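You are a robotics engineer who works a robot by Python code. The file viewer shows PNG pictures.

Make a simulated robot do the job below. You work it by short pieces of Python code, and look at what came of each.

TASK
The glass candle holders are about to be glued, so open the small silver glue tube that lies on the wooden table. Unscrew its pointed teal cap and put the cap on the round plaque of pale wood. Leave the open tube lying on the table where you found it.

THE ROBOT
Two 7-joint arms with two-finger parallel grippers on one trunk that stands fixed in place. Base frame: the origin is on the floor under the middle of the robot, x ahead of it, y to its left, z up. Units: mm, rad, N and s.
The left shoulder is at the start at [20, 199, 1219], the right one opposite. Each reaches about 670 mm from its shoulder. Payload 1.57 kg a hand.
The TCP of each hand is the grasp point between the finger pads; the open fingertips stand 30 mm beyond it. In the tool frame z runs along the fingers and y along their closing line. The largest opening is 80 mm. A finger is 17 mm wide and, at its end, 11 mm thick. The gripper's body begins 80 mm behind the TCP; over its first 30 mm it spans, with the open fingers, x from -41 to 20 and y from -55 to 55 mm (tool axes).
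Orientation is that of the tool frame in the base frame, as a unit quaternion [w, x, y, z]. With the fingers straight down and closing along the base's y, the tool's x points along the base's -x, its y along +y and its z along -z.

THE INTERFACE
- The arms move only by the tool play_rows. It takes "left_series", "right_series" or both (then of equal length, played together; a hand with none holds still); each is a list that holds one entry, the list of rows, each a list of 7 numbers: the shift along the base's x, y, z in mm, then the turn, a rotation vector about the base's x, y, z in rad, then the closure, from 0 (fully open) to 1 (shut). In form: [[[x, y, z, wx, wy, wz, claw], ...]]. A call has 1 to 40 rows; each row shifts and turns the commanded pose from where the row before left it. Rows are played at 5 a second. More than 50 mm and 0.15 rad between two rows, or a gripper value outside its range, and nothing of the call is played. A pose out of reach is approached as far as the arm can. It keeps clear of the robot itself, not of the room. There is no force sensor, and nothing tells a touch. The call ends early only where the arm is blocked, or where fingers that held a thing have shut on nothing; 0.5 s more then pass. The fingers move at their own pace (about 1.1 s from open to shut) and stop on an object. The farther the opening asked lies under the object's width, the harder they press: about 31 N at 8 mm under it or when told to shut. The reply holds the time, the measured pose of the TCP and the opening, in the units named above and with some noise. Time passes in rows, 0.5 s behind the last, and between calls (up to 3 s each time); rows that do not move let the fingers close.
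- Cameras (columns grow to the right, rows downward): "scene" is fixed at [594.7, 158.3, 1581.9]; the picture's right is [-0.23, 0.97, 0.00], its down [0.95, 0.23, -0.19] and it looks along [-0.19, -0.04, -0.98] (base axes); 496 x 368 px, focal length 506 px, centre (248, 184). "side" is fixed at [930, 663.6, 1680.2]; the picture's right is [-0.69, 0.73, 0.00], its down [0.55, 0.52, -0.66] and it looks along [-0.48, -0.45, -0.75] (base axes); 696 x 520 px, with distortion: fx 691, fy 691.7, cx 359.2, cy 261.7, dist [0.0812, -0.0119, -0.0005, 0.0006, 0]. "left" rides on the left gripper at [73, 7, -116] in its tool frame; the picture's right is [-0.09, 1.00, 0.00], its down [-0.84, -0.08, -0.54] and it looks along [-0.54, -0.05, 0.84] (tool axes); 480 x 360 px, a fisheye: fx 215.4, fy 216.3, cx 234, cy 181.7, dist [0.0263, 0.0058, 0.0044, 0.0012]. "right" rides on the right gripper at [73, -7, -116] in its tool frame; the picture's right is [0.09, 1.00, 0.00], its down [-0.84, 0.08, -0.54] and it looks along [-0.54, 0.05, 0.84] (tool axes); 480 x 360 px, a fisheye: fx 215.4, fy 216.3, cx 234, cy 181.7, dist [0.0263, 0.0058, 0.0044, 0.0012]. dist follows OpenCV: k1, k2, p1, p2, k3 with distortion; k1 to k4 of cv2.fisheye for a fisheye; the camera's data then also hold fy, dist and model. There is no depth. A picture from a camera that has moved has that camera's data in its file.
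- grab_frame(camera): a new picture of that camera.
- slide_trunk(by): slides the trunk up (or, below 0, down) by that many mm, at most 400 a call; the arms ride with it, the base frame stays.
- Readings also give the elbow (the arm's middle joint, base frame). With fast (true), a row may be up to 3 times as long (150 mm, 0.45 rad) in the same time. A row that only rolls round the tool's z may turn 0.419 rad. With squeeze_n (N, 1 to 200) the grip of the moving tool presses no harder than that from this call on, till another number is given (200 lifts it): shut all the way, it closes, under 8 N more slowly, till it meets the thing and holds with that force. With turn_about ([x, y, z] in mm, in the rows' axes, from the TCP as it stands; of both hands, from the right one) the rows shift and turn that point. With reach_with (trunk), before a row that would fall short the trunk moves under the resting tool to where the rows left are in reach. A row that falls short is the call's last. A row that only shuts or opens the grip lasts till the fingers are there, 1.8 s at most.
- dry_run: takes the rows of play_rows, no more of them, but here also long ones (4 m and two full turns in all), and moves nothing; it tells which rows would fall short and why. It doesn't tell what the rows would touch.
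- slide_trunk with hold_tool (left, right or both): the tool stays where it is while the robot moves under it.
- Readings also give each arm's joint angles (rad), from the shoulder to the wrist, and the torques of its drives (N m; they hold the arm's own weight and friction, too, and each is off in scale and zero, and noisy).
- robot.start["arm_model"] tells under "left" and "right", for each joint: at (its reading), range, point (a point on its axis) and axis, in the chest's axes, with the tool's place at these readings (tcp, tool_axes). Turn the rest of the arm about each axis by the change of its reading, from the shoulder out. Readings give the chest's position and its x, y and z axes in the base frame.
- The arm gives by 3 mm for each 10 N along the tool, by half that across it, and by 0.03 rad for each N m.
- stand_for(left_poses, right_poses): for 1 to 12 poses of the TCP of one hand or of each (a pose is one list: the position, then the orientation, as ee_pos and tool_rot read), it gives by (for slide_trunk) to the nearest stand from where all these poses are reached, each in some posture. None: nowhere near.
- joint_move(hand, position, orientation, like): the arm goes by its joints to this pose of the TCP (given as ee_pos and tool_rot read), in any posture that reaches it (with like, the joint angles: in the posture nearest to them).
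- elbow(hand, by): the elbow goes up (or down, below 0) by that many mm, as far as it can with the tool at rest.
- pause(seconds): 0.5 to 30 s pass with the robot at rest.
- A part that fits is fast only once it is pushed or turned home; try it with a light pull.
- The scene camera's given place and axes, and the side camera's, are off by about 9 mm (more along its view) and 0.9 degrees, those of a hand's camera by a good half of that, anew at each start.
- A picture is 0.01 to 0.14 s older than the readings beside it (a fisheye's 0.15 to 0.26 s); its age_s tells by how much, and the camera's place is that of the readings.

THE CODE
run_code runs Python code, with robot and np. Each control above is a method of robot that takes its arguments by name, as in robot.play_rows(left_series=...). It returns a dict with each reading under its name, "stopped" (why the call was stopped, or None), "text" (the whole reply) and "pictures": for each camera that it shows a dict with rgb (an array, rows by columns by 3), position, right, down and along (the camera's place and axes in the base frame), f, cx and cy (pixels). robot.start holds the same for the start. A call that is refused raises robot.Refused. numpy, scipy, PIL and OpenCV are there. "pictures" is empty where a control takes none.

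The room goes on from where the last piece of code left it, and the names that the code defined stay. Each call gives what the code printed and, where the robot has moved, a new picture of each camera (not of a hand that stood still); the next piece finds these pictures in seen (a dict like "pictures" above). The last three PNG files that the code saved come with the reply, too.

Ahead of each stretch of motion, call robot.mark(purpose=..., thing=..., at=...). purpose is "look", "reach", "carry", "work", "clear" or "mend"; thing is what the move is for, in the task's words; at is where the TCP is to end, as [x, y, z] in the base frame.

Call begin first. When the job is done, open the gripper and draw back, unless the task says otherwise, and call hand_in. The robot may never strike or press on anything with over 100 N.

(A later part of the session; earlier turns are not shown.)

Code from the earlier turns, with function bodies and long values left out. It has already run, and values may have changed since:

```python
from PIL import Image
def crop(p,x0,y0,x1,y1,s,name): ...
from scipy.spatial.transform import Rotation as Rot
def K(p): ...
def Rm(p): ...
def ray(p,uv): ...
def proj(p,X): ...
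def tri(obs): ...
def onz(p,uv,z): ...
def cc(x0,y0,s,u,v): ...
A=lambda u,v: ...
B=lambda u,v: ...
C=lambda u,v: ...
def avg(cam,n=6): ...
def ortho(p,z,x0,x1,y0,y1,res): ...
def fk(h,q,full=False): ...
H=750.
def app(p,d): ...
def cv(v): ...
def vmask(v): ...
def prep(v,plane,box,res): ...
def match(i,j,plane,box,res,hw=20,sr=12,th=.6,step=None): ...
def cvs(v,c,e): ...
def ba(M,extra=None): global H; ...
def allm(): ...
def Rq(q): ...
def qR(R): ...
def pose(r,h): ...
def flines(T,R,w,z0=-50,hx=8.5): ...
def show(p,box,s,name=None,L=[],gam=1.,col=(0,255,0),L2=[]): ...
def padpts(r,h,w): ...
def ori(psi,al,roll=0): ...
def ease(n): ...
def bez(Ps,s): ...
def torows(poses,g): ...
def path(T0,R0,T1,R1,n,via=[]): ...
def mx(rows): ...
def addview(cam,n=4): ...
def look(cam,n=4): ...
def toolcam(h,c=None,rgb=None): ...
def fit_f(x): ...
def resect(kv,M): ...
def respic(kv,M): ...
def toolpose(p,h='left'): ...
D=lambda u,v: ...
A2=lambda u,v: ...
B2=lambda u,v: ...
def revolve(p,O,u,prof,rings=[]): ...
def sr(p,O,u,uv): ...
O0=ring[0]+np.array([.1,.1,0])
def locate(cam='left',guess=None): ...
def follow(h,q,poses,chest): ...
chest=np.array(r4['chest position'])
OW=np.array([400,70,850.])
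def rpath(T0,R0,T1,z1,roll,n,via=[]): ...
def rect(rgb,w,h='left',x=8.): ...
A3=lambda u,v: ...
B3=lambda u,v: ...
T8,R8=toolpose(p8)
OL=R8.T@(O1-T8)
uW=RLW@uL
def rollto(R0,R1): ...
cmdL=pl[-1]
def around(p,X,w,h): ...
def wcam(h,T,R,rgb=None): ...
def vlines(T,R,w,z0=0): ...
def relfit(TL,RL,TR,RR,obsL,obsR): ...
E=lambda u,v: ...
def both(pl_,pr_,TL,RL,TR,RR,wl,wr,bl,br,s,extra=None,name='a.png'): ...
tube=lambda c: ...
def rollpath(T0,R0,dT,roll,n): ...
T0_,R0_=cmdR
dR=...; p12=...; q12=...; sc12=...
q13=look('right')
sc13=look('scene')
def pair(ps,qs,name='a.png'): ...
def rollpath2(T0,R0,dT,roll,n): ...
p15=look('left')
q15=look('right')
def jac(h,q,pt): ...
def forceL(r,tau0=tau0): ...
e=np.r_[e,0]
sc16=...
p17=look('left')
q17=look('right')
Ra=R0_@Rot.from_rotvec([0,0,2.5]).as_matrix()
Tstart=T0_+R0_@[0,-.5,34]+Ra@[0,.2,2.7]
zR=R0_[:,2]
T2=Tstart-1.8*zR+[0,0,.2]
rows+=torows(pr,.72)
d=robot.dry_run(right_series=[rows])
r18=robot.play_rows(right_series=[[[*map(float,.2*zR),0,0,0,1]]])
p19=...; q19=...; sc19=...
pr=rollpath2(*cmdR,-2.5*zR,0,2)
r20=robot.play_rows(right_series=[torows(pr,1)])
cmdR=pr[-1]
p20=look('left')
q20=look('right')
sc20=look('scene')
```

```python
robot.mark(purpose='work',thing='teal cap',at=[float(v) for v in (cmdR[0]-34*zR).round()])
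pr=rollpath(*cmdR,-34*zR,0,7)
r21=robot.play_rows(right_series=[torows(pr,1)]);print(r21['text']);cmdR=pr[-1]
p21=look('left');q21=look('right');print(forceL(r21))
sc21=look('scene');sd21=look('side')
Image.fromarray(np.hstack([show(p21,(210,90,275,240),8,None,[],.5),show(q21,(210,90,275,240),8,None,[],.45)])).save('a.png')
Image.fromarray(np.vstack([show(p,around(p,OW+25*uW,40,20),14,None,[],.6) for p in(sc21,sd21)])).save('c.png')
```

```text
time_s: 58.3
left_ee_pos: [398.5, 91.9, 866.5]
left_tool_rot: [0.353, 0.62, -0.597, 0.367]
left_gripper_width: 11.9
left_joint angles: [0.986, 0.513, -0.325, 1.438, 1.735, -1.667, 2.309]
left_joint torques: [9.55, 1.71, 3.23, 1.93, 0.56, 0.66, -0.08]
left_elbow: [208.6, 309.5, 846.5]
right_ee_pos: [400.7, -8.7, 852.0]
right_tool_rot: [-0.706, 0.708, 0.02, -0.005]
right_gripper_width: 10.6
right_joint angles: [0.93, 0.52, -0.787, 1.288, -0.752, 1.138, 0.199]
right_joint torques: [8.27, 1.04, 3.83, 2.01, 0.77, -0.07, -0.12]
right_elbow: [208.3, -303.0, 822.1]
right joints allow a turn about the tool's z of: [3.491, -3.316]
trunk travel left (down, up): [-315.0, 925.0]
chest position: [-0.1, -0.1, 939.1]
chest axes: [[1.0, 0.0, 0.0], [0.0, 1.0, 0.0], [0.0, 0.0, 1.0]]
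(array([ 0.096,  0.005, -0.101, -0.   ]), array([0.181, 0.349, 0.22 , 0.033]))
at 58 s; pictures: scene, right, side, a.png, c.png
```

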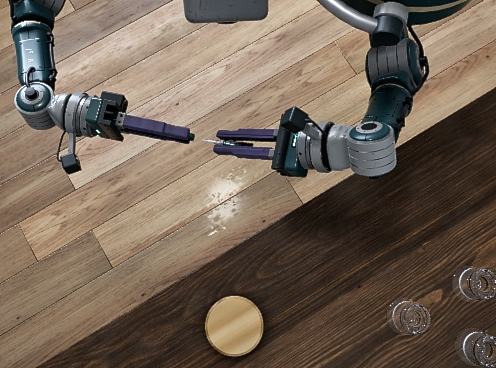

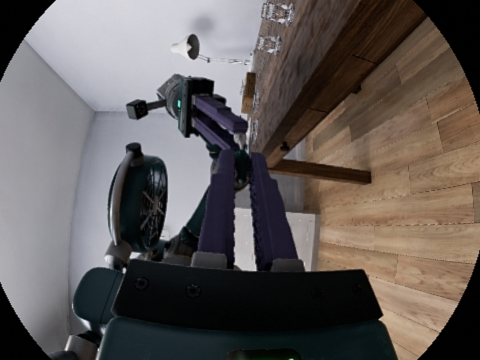

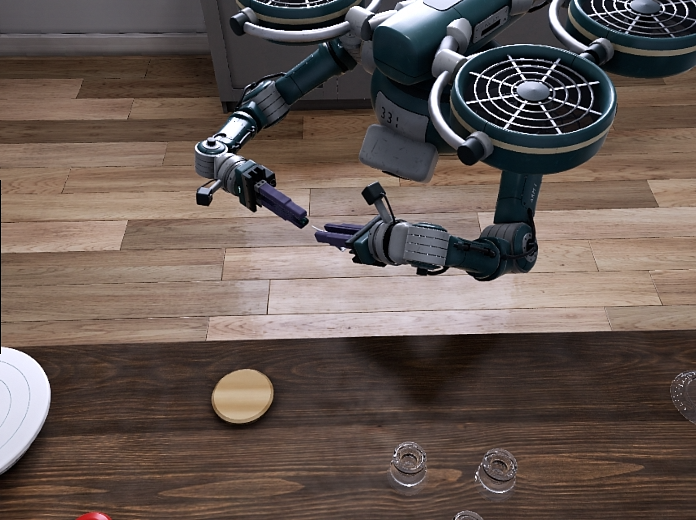

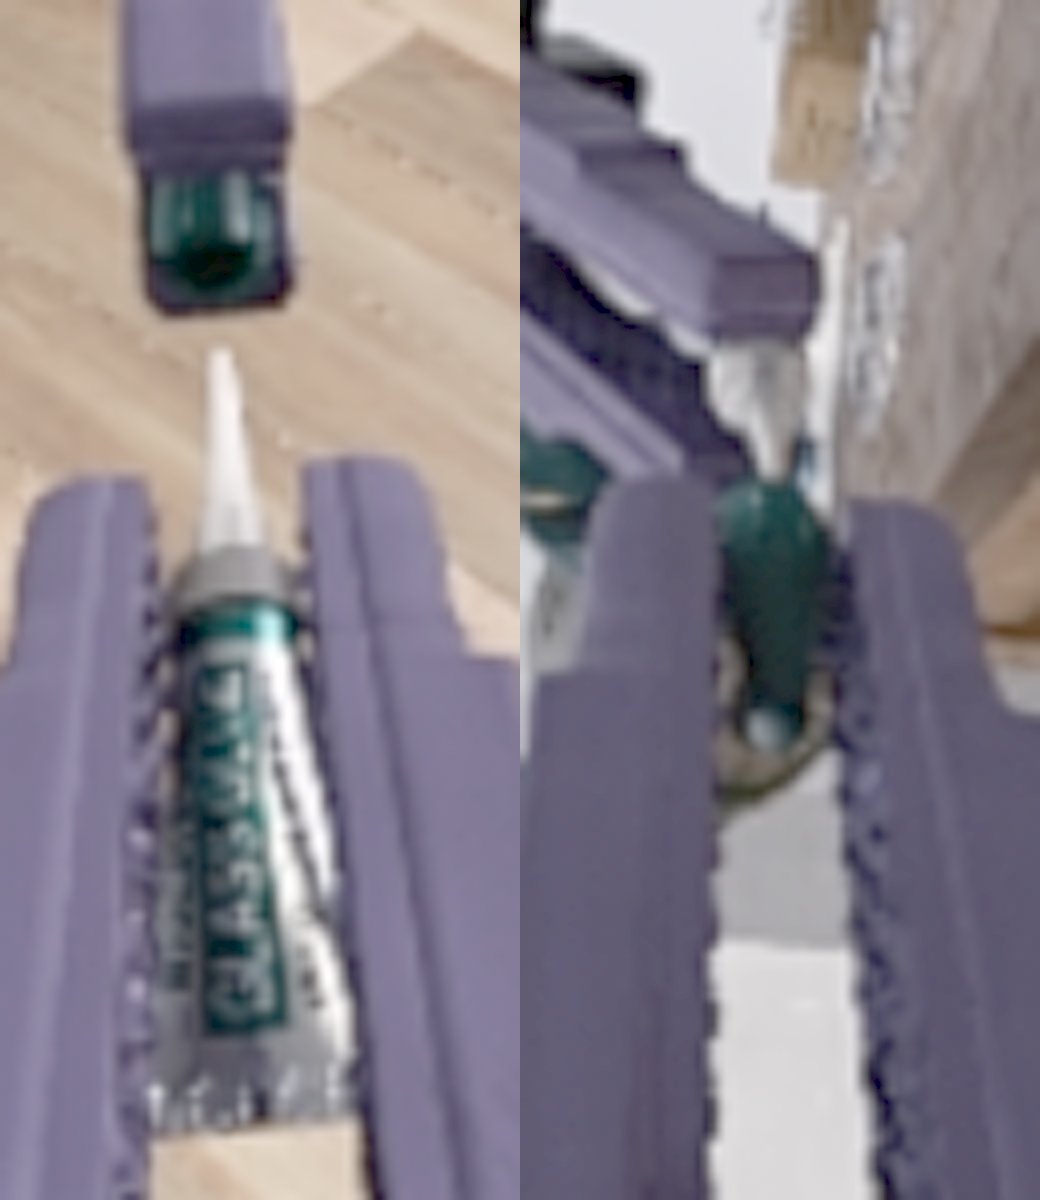

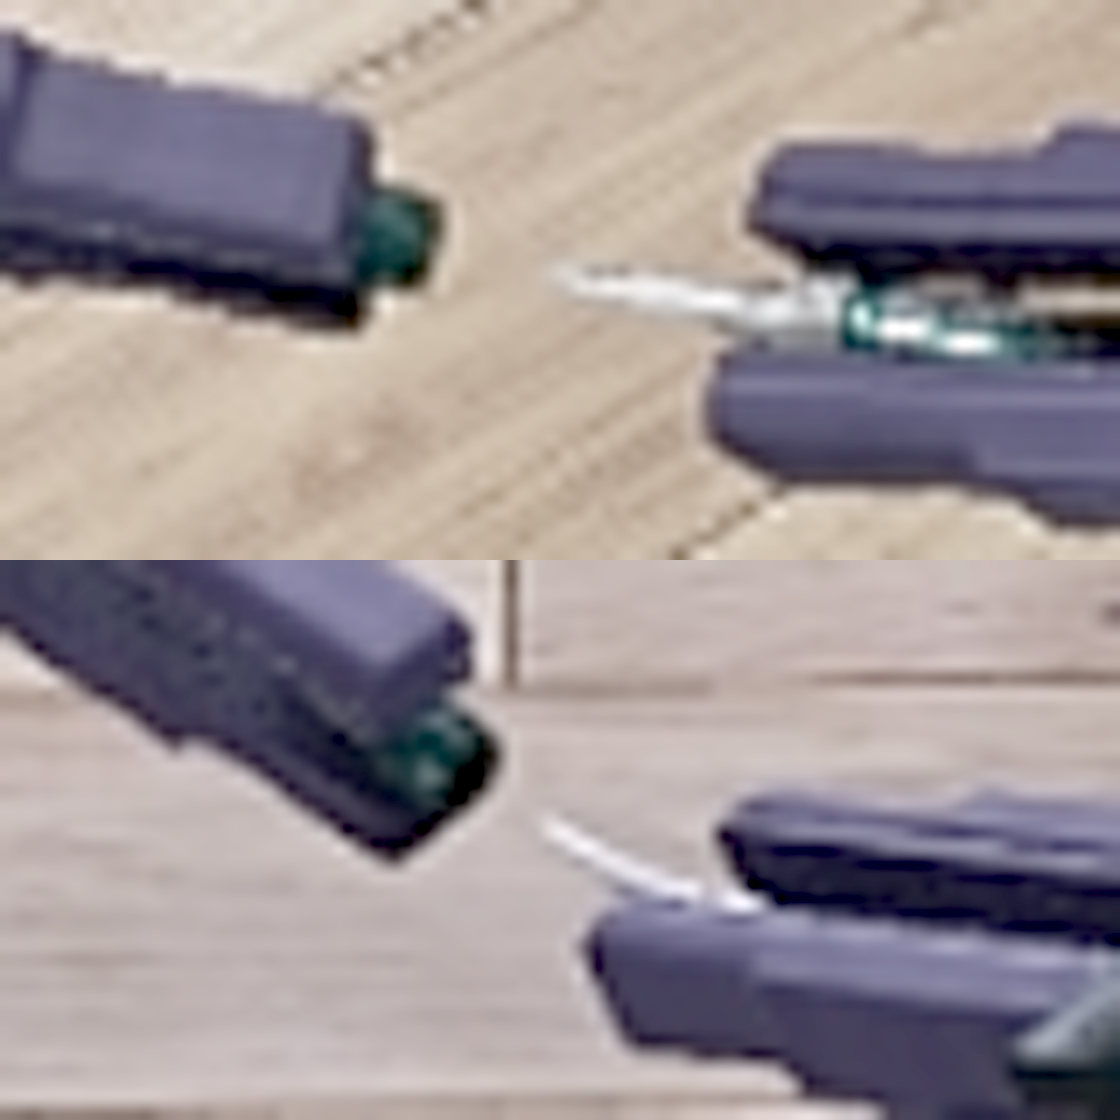

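```python
RP=ori(-41,25);OP=O0+[-1,0.5,0];TPl=OP-RP@OL;print(TPl,T8,np.linalg.norm(TPl-210*RP[:,2]-[20,199,939]))
pl=path(*cmdL,TPl+[0,0,5],RP,18,via=[np.array([490,200,870.]),TPl+[-10,3,55]])
ql=follow('left',r21['left_joint angles'],pl,chest);print(ql.min(0),ql.max(0))
rl=torows(pl,1);print(mx(rl));d=robot.dry_run(left_series=[rl]);print(d['text'])
if d['text'].startswith('every row'):
    robot.mark(purpose='carry',thing='open glue tube',at=[float(v) for v in TPl.round()])
    r22=robot.play_rows(left_series=[rl]);print(r22['text']);cmdL=pl[-1]
    p22=locate();T22,R22=toolpose(p22);print(T22,'corner',T22+R22@[-8.5,0,30]-[0,0,H],Rot.from_matrix(R22@RP.T).as_rotvec())
    q22=look('right');pair([p21,p22],[q21,q22])
```

```text
[582.504 233.614 772.437] [576.965 236.115 772.461] 454.90098634473355
[ 0.987  0.433 -0.35   0.223  1.471 -1.67   1.717] [ 1.413  0.548 -0.308  1.433  1.733 -1.062  2.305]
(18, np.float64(27.013483518528698), np.float64(0.06069316890887624))
every row is in reach
time_s: 61.1
left_ee_pos: [552.3, 225.5, 820.5]
left_tool_rot: [0.245, 0.751, -0.395, 0.468]
left_gripper_width: 11.9
left_joint angles: [1.386, 0.445, -0.328, 0.255, 1.492, -1.375, 1.745]
left_joint torques: [10.77, 1.32, 1.76, 3.58, 0.73, 0.32, -0.01]
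left_elbow: [241.7, 293.5, 922.2]
left hand out of reach, approached as far as the arm can: row 12 (row 12: the arm is stretched; short by 9.0 mm and 0.035 rad)
right_ee_pos: [400.6, -8.5, 851.9]
right_tool_rot: [-0.706, 0.708, 0.02, -0.005]
right_gripper_width: 10.6
right_joint angles: [0.93, 0.518, -0.787, 1.288, -0.752, 1.138, 0.199]
right_joint torques: [9.02, 0.99, 3.66, 2.07, 0.7, -0.15, -0.09]
right_elbow: [205.2, -299.1, 824.3]
left joints allow a turn about the tool's z of: [4.712, -1.222]
trunk travel left (down, up): [-315.0, 925.0]
chest position: [-0.2, -0.1, 939.0]
chest axes: [[1.0, 0.0, -0.0001], [0.0, 1.0, 0.0], [0.0001, 0.0, 1.0]]
matches 406
[551.036 223.684 823.181] corner [564.123 204.524  51.128] [ 0.017  0.009 -0.26 ]
at 61 s; pictures: scene, left, side, a.png
```

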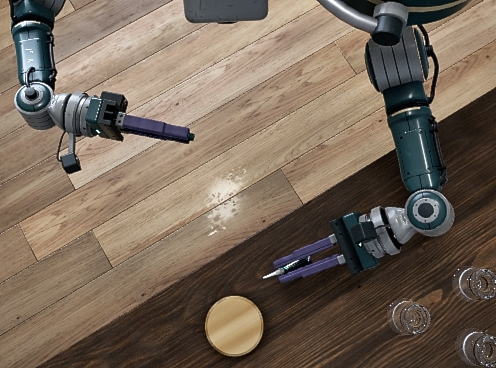

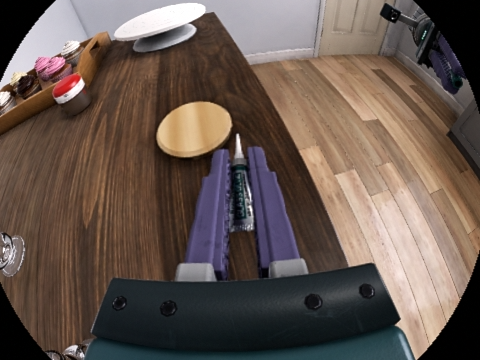

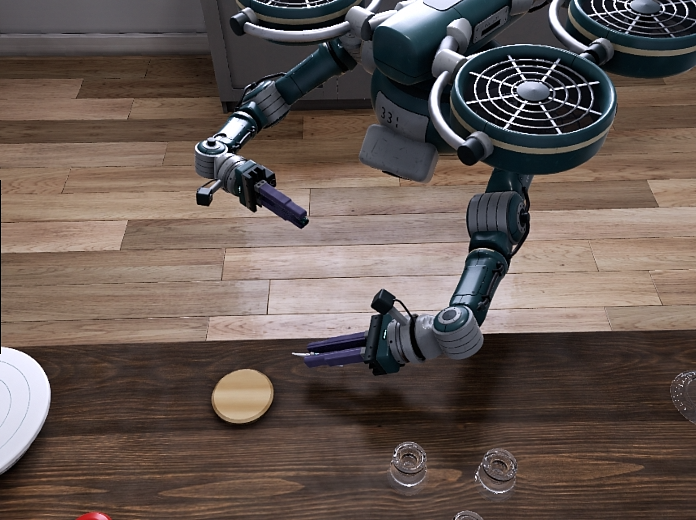

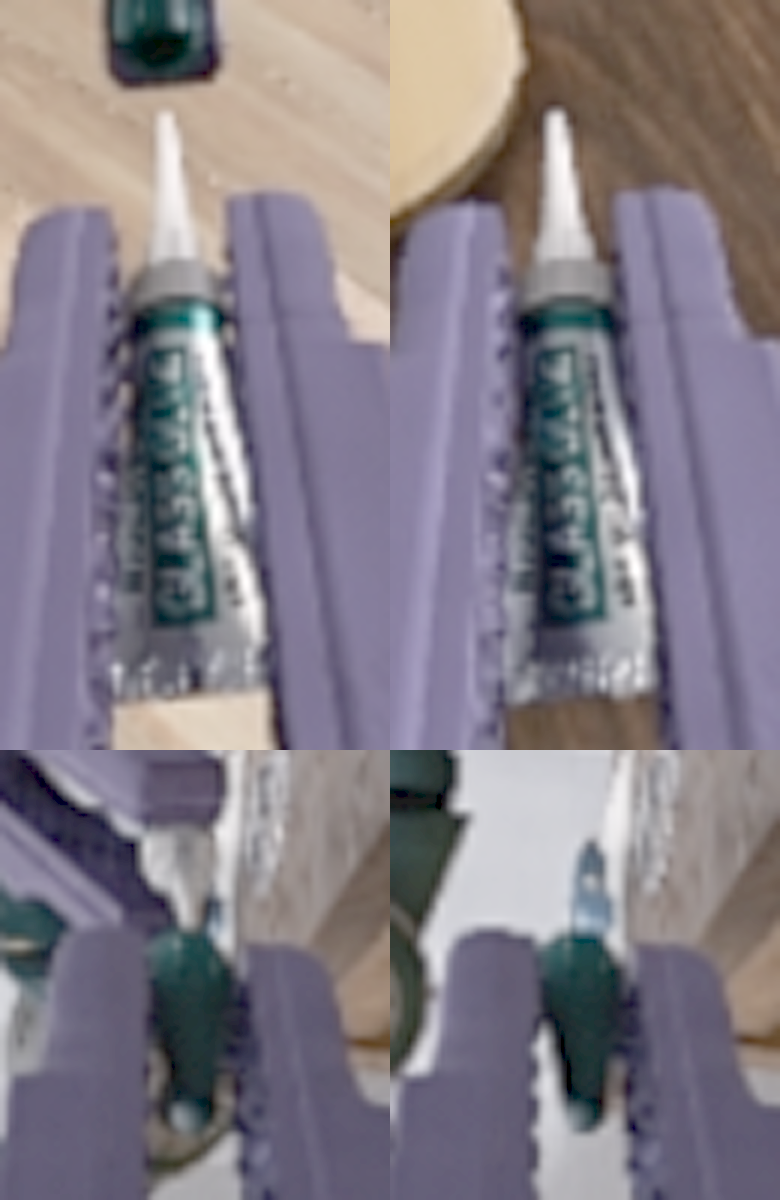

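```python
def path3(T0,R0,T1,R1,n,via=[],f=lambda s:s):
    rv=Rot.from_matrix(R1@R0.T).as_rotvec()
    return [(bez([T0,*via,T1],s),Rot.from_rotvec(rv*f(s)).as_matrix()@R0) for s in ease(n)]
def wd(pl): return np.array([np.linalg.norm(T-210*R[:,2]-[20,199,939]) for T,R in pl]).round()
RP=ori(-39.5,25);TPl=OP-RP@OL
pl=path3(T22,R22,TPl+[-2,0,9],RP,8,f=lambda s:1-abs(1-s)**1.4);print(wd(pl))
r23=robot.play_rows(left_series=[torows(pl,1)]);print(r23['text']);cmdL=pl[-1]
p23=locate();T23,R23=toolpose(p23);print(T23,cmdL[0],'corner',T23+R23@[-8.5,0,30]-[0,0,H],Rot.from_matrix(R23@RP.T).as_rotvec())
```

```text
[462. 461. 456. 451. 447. 445. 445. 446. 447.]
time_s: 63.0
left_ee_pos: [580.9, 234.6, 780.6]
left_tool_rot: [0.18, 0.797, -0.28, 0.505]
left_gripper_width: 11.9
left_joint angles: [1.037, 0.499, -0.326, 0.756, 1.445, -1.026, 2.119]
left_joint torques: [11.05, 1.92, 2.63, 2.93, 0.62, 0.52, -0.1]
left_elbow: [217.6, 306.3, 849.5]
right_ee_pos: [400.7, -8.6, 852.0]
right_tool_rot: [-0.706, 0.708, 0.02, -0.005]
right_gripper_width: 10.6
right_joint angles: [0.929, 0.518, -0.787, 1.288, -0.752, 1.138, 0.197]
right_joint torques: [8.56, 0.89, 3.62, 1.93, 0.73, -0.14, -0.07]
right_elbow: [204.1, -301.1, 822.0]
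left joints allow a turn about the tool's z of: [5.061, -0.873]
trunk travel left (down, up): [-315.0, 925.0]
chest position: [-0.1, -0.1, 939.3]
chest axes: [[1.0, 0.0, 0.0], [0.0, 1.0, 0.0], [0.0, 0.0, 1.0]]
matches 345
[579.079 232.756 782.704] [580.138 233.181 781.437] corner [597.275 217.859  11.006] [0.003 0.003 0.003]
at 63 s; pictures: scene, left, side
```

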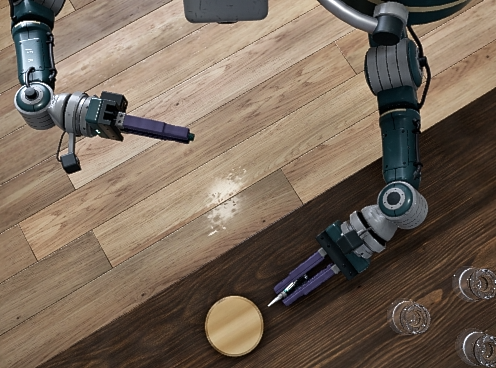

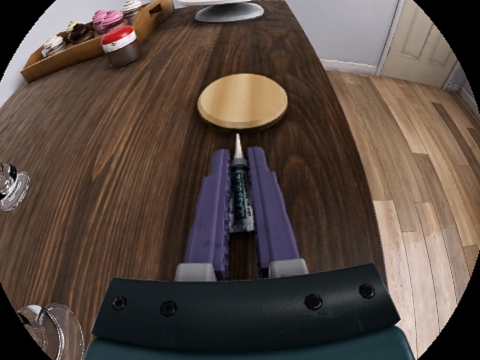

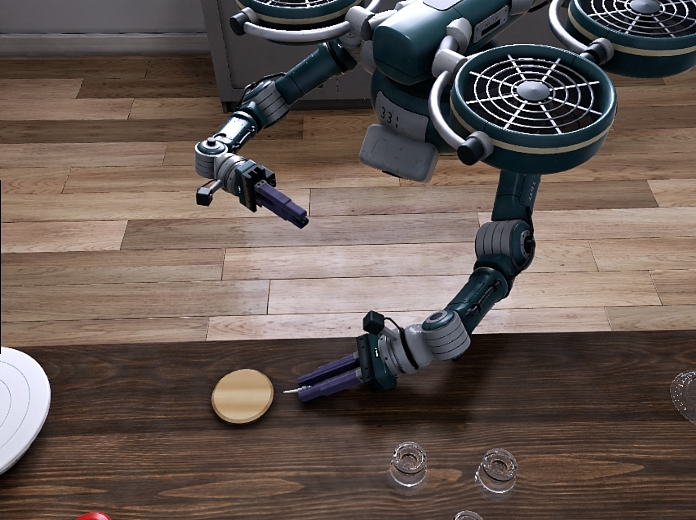

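```python
pl=path(T23,RP,TPl+[0,0,.5],RP,4)
r24=robot.play_rows(left_series=[torows(pl,1)]);print(r24['left_ee_pos'],r24['left_joint torques'],r24['stopped'])
p24=locate();T24,R24=toolpose(p24);ch=(T24+R24@[-8.5,0,30])[2]-H;print(T24,ch)
if ch<2.4:
    robot.mark(purpose='clear',thing='open glue tube',at=[float(v) for v in TPl.round()])
    r25=robot.play_rows(left_series=[[[0,0,0,0,0,0,.68]]]);print(r25['text'])
    p25=locate();T25,R25=toolpose(p25);q25=look('right');pair([p24,p25],[q22,q25])
```

```text
[584.4, 234.0, 769.3] [10.3, 1.91, 2.31, 2.35, 0.34, 0.5, -0.1] None
matches 312
[582.14  233.296 772.793] 1.0889551379752902
time_s: 64.6
left_ee_pos: [582.2, 233.0, 769.6]
left_tool_rot: [0.182, 0.795, -0.281, 0.506]
left_gripper_width: 25.6
left_joint angles: [1.047, 0.476, -0.316, 0.684, 1.461, -1.018, 2.053]
left_joint torques: [8.89, 3.37, 1.98, 2.06, -0.08, 0.88, -0.11]
left_elbow: [220.1, 302.7, 850.6]
right_ee_pos: [401.7, -9.9, 851.4]
right_tool_rot: [-0.706, 0.708, 0.02, -0.005]
right_gripper_width: 10.6
right_joint angles: [0.929, 0.518, -0.787, 1.288, -0.752, 1.138, 0.197]
right_joint torques: [8.44, 0.66, 3.74, 2.11, 0.71, -0.18, -0.07]
right_elbow: [204.1, -301.1, 822.0]
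left joints allow a turn about the tool's z of: [5.061, -0.873]
trunk travel left (down, up): [-315.0, 925.0]
chest position: [-0.1, -0.4, 939.7]
chest axes: [[1.0, 0.0, -0.0006], [0.0, 1.0, -0.0004], [0.0006, 0.0004, 1.0]]
matches 310
at 65 s; pictures: scene, left, side, a.png
```

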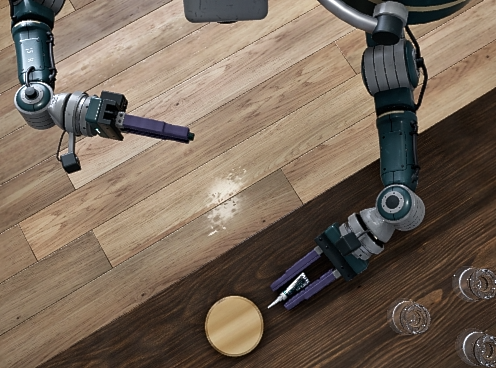

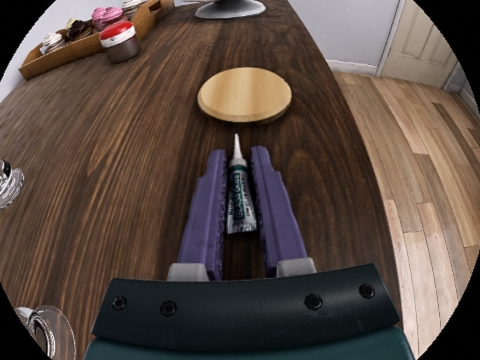

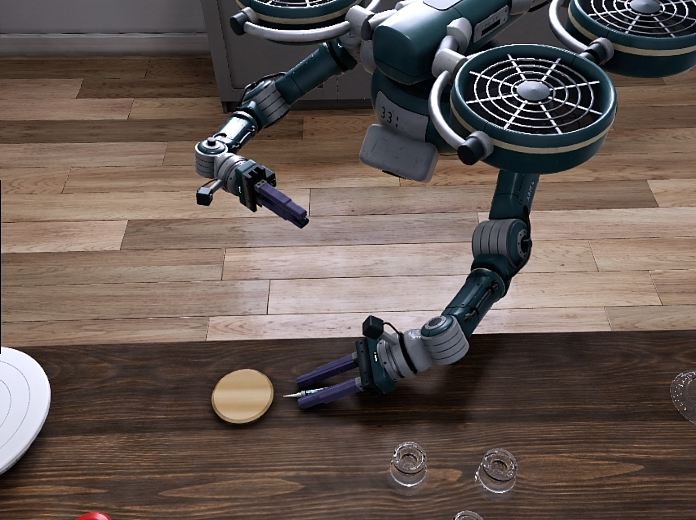

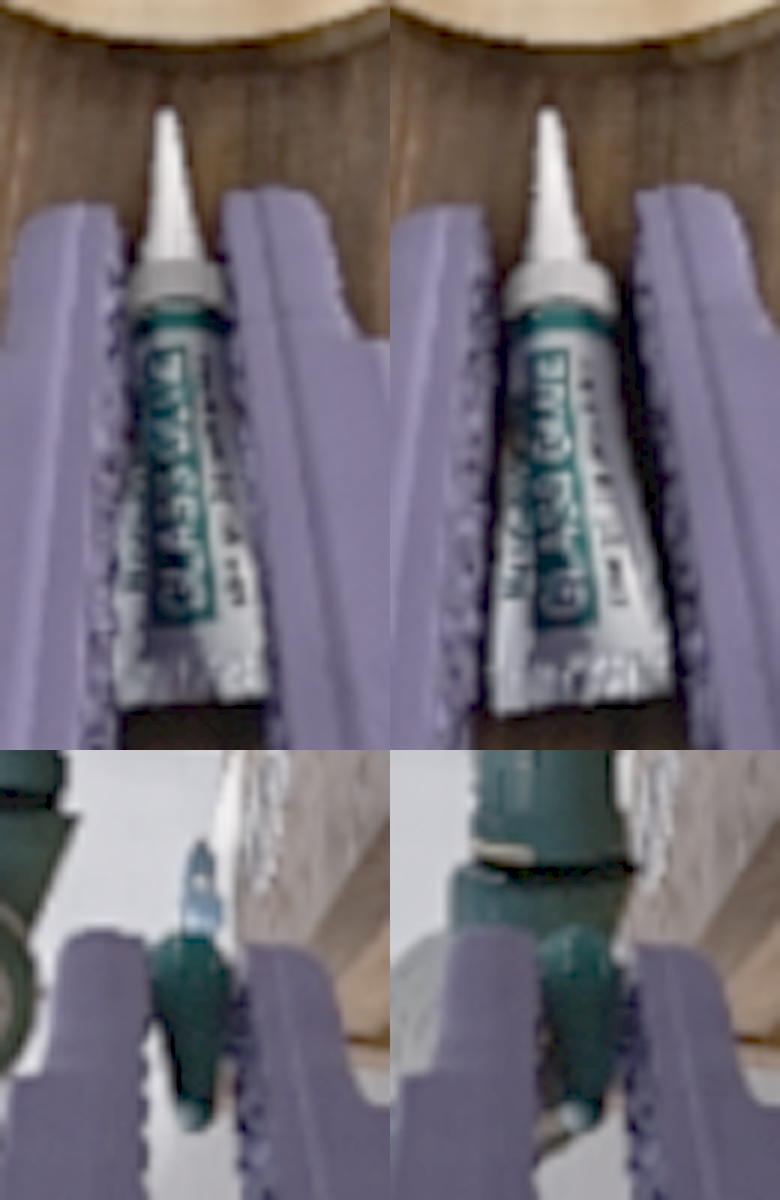

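```python
BASE=OW+42.5*uW;print(BASE,cmdR[0]+dR+cmdR[1]@[0,0,37.3])
RH=ori(-88,5);TH=BASE-8*uW-RH@[-2,0,30];print(TH)
Ts=TPl+[0,0,.5]
pl=path3(Ts,RP,TH,RH,22,via=[Ts+[-4,4,55],Ts+[-90,0,90],TH+[-5,60,5]],f=lambda s:3*s**2-2*s**3);print(wd(pl))
print(np.array([RP.T@(T+R@[-8.5,0,30]-Ts-RP@[-8.5,0,30]) for T,R in pl[:8]])[:,1],np.array([(T+R@[-8.5,0,30])[2]-H for T,R in pl[:8]]),min((T+R@[-41,0,-80])[2]-H for T,R in pl),min((T+R@[0,0,-210])[2]-H for T,R in pl))
ql=follow('left',r25['left_joint angles'],pl,chest);print(ql.min(0),ql.max(0))
rl=torows(pl,.68);print(mx(rl));d=robot.dry_run(left_series=[rl]);print(d['text'])
```

```text
[401.483  27.526 850.   ] [401.913  26.34  850.904]
[400.167  65.214 854.607]
[450. 450. 449. 448. 446. 444. 441. 438. 435. 431. 428. 424. 419. 414. 408. 403. 397. 393. 390. 388. 387. 386. 386.]
[ 0.     0.001  0.155  0.923  3.078  7.704 16.165 27.619] [ 1.331  2.537  6.119 11.964 19.868 29.522 40.486 50.477] 18.364494271380636 110.4634875661742
[ 0.728  0.409 -0.32   0.698  1.457 -1.522  2.051] [ 1.049  0.606 -0.143  1.396  1.947 -1.024  2.125]
(22, np.float64(21.861374900200644), np.float64(0.08224205010809797))
every row is in reach
at 65 s; pictures: scene, side
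```

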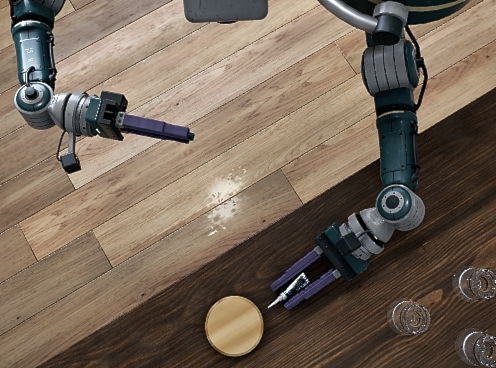

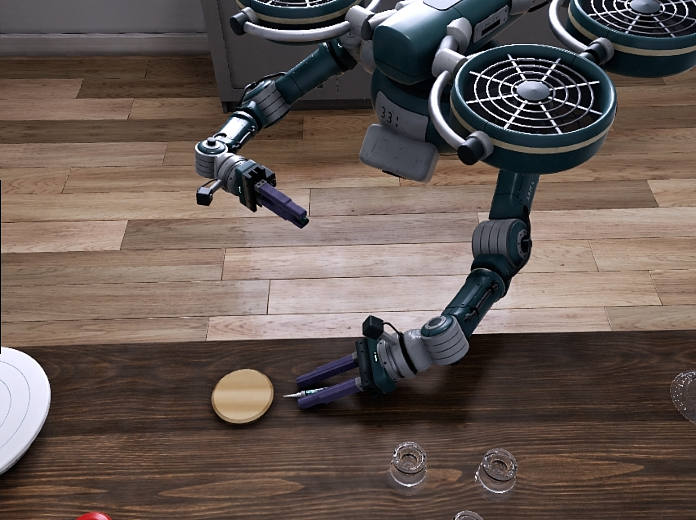

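```python
robot.mark(purpose='reach',thing='teal cap',at=[float(v) for v in (TH+14*uW).round()])
r26=robot.play_rows(left_series=[rl]);print(r26['text']);cmdL=pl[-1]
p26=look('left');q26=look('right');sc26=look('scene');sd26=look('side')
TL,RL=cmdL[0],pose(r26,'left')[1];TR,RR=cmdR[0]+dR,pose(r26,'right')[1]
cprof=[(0,5.8),(12.3,5.8),(12.3,5.2),(36.5,2.4)]
CB=np.array([0,0,37.3])
cap=lambda c:revolve(c,TR+RR@CB,-RR[:,2],cprof,[(0,5.8),(0,-5.8),(36.5,-2.4)])
both(p26,q26,TL,RL,TR,RR,25.6,10.6,(205,115,280,185),(205,115,280,185),9,cap)
Image.fromarray(np.vstack([show(p,around(p,BASE,40,20),14,None,[],.6) for p in(sc26,sd26)])).save('c.png')
```

```text
time_s: 69.3
left_ee_pos: [400.6, 66.6, 852.2]
left_tool_rot: [0.467, 0.535, -0.509, 0.486]
left_gripper_width: 25.9
left_joint angles: [0.724, 0.422, -0.223, 1.398, 1.927, -1.445, 2.065]
left_joint torques: [8.54, 1.67, 2.61, 2.82, 0.7, 0.6, 0.01]
left_elbow: [185.5, 289.2, 793.3]
right_ee_pos: [402.0, -8.2, 851.4]
right_tool_rot: [-0.706, 0.708, 0.02, -0.005]
right_gripper_width: 10.6
right_joint angles: [0.93, 0.518, -0.787, 1.288, -0.752, 1.138, 0.197]
right_joint torques: [8.56, 0.79, 3.71, 2.02, 0.73, -0.15, -0.07]
right_elbow: [204.1, -301.1, 822.0]
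left joints allow a turn about the tool's z of: [5.061, -1.047]
trunk travel left (down, up): [-315.0, 925.0]
chest position: [0.9, -0.7, 938.8]
chest axes: [[1.0, 0.0, 0.0], [0.0, 1.0, 0.0], [0.0, 0.0, 1.0]]
at 69 s; pictures: scene, left, side, a.png, c.png
```

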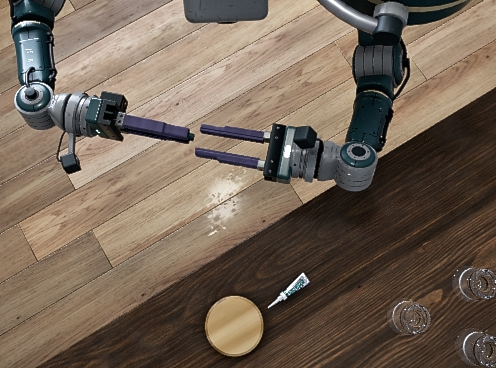

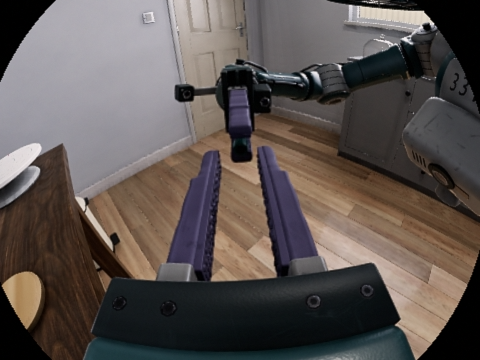

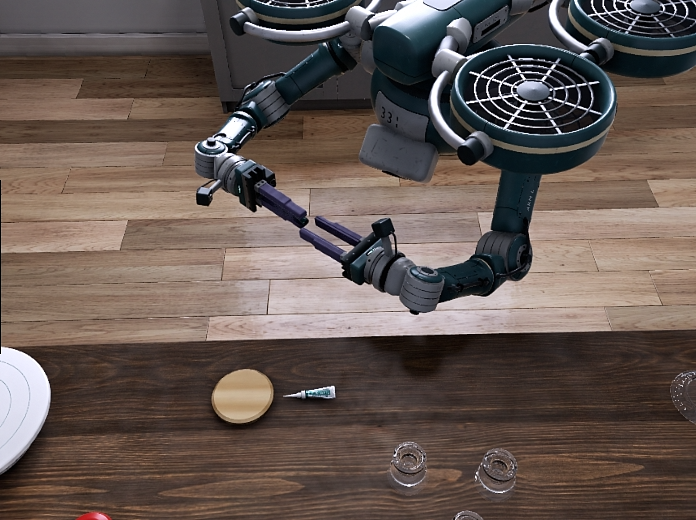

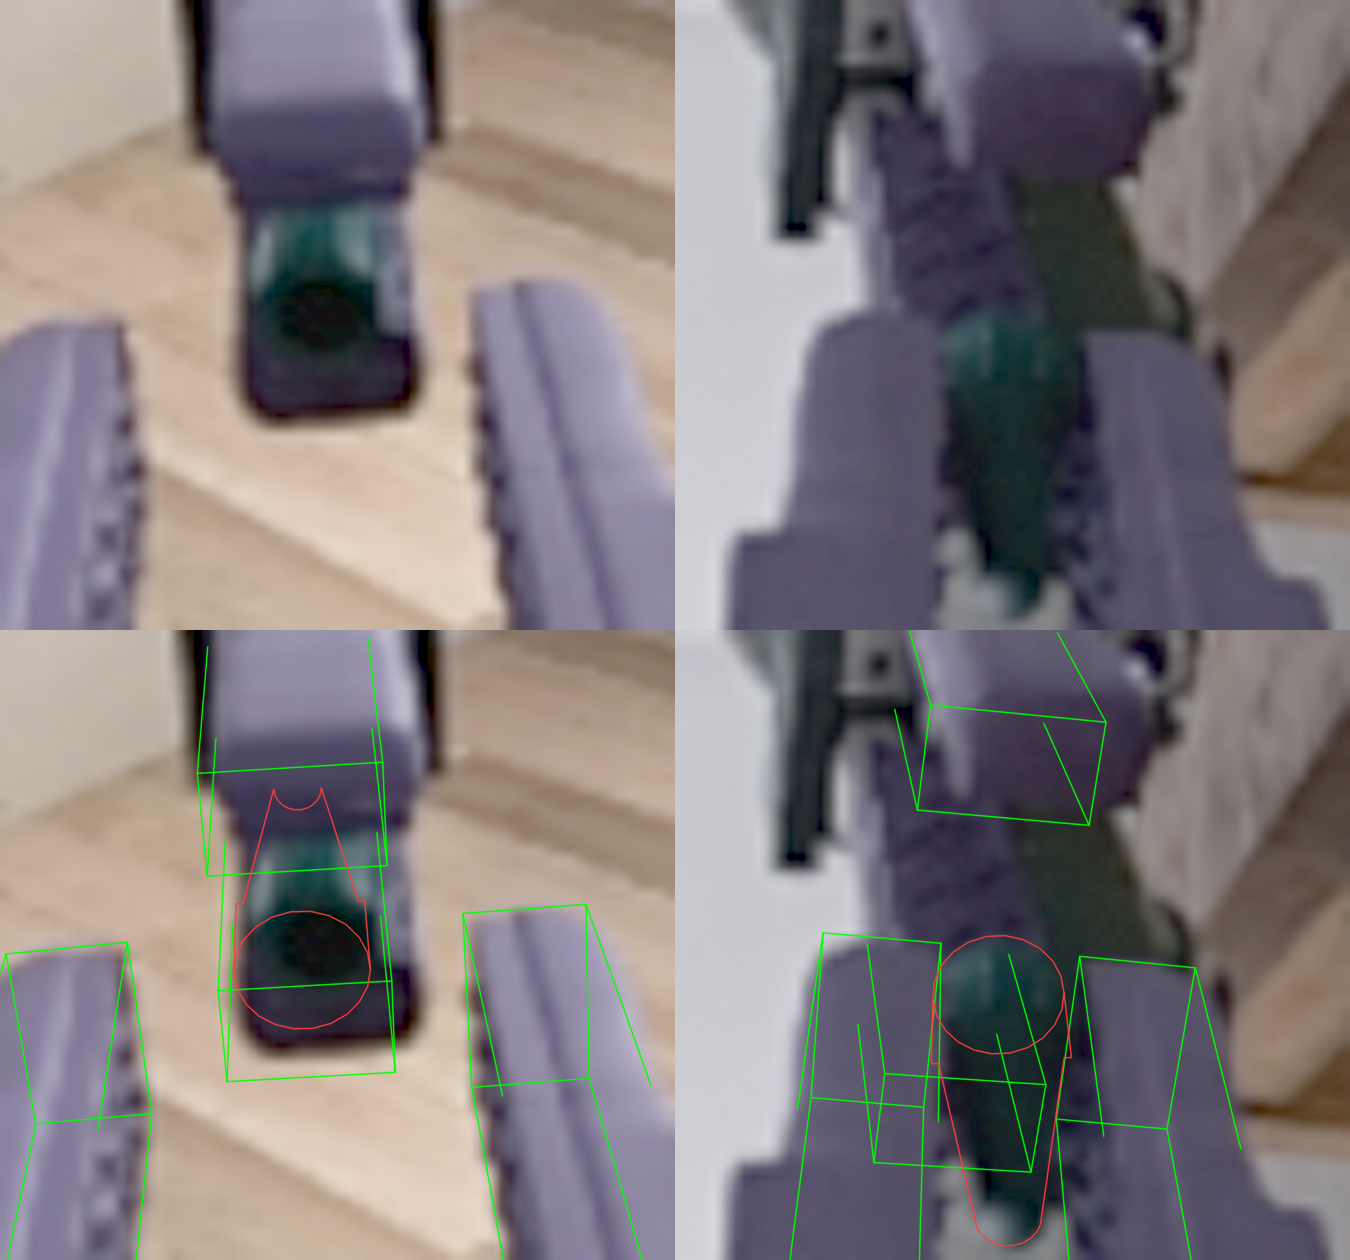

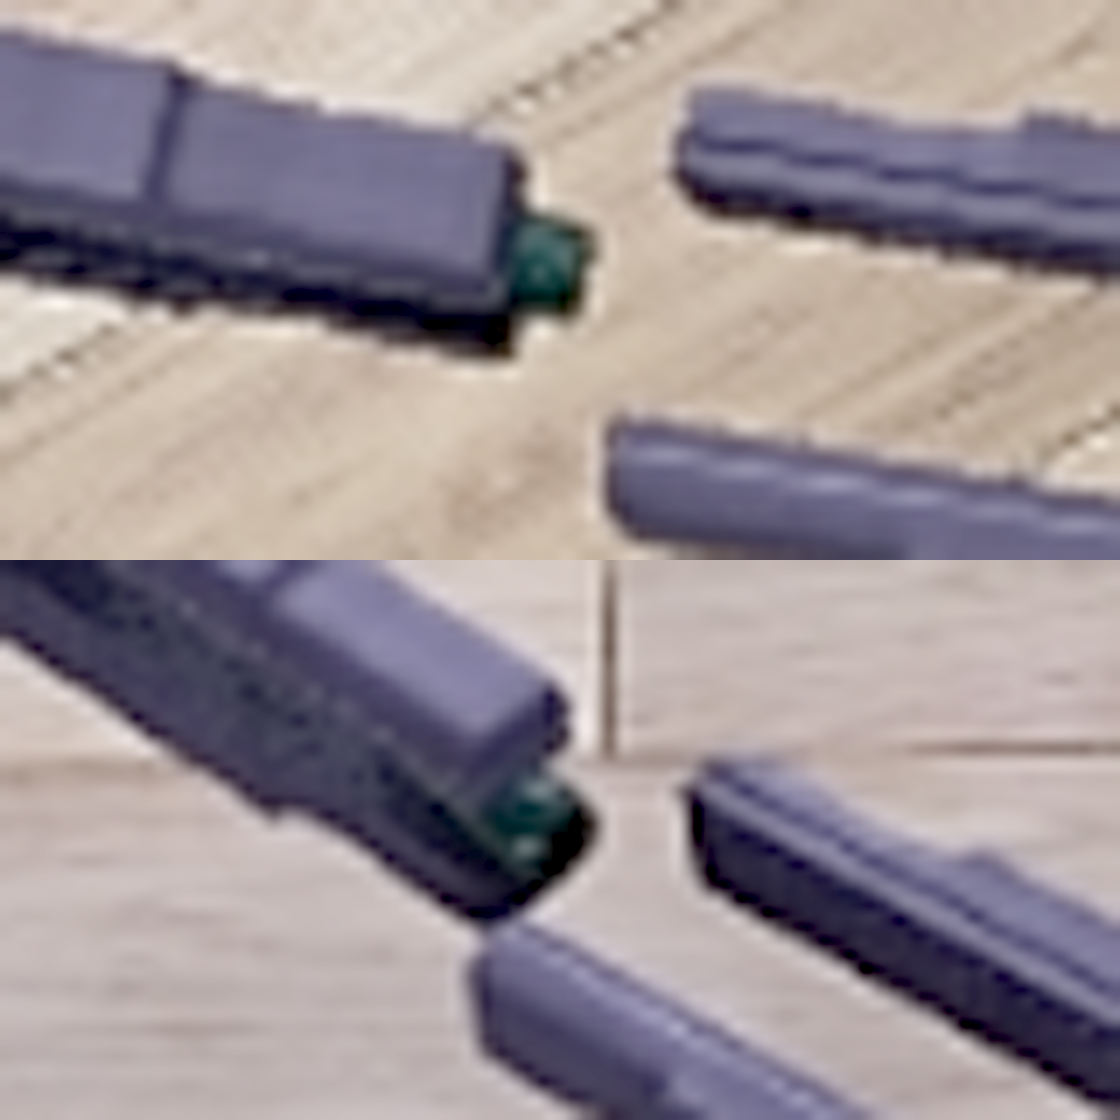

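```python
E=lambda u,v:cc(205,115,9,u%675,v)
d=relfit(TL,RL,TR,RR,[([0,-5.8,29.6],E(320,204)),([0,15.3,29.2],E(332,418)),([0,-15.3,29.2],E(315,103))],[([7.6,-13.4,29.6],E(968,168)),([-7.6,-13.4,29.6],E(1135,180))])
TRf=TR+d
# cap base centre, from the left camera, on the right tool's mid-plane
o,dd=ray(wcam('left',TL,RL),E(320,312));X=o+dd*((TRf-o)@RR[:,1])/(dd@RR[:,1]);print('cap base in right tool',RR.T@(X-TRf),'in left tool',RL.T@(X-TL))
bx=around(sc26,BASE,40,20);G=lambda u,v:cc(bx[0],bx[1],14,u,v)
a=onz(sc26,G(590,270),845);b=(onz(sc26,G(672,160),857)+onz(sc26,G(608,425),857))/2;c=onz(sc26,G(515,335),836);print('gap',(a-b)@uW,'free',(c-a)@uW)
```

```text
d [-2.399  2.155  3.944] res [ 0.1  0.4  0.1 -0.4 -0.1 -0.1 -0.1 -0.1  0.1  0.3]
cap base in right tool [ 0.542  0.    37.319] in left tool [ 3.448  1.788 36.476]
gap 7.925929669085646 free 8.071257522383187
at 69 s; pictures: none, as the robot has not moved
```

```python
pl=path(*cmdL,cmdL[0]+RH@[5.5,1.8,9.5],RH,4)
r27=robot.play_rows(left_series=[torows(pl,.74)]);print(r27['text']);cmdL=pl[-1]
p27=look('left');q27=look('right');sc27=look('scene');sd27=look('side')
TL,RL=cmdL[0],pose(r27,'left')[1];TR=TRf;CB=np.array([.5,0,37.3])
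both(p27,q27,TL,RL,TR,RR,r27['left_gripper_width'],10.6,(205,115,280,185),(205,115,280,185),9,cap)
Image.fromarray(np.vstack([show(p,around(p,BASE,40,20),14,None,[],.6) for p in(sc27,sd27)])).save('c.png')
print(RL.T@(TR+RR@CB-TL))
```

```text
time_s: 70.7
left_ee_pos: [400.3, 55.8, 855.4]
left_tool_rot: [0.467, 0.535, -0.509, 0.486]
left_gripper_width: 20.2
left_joint angles: [0.73, 0.407, -0.237, 1.426, 1.911, -1.421, 2.093]
left_joint torques: [8.63, 1.74, 2.84, 2.47, 0.75, 0.52, -0.1]
left_elbow: [188.0, 288.0, 790.5]
right_ee_pos: [402.0, -8.3, 851.4]
right_tool_rot: [-0.706, 0.708, 0.02, -0.005]
right_gripper_width: 10.6
right_joint angles: [0.93, 0.518, -0.787, 1.288, -0.752, 1.138, 0.197]
right_joint torques: [8.63, 0.8, 3.6, 1.9, 0.72, -0.15, -0.07]
right_elbow: [204.1, -301.1, 822.0]
left joints allow a turn about the tool's z of: [5.061, -1.396]
trunk travel left (down, up): [-315.0, 925.0]
chest position: [0.9, -0.7, 938.8]
chest axes: [[1.0, 0.0, 0.0], [0.0, 1.0, 0.0], [0.0, 0.0, 1.0]]
[-2.077 -0.095 27.035]
at 71 s; pictures: scene, left, side, a.png, c.png
```

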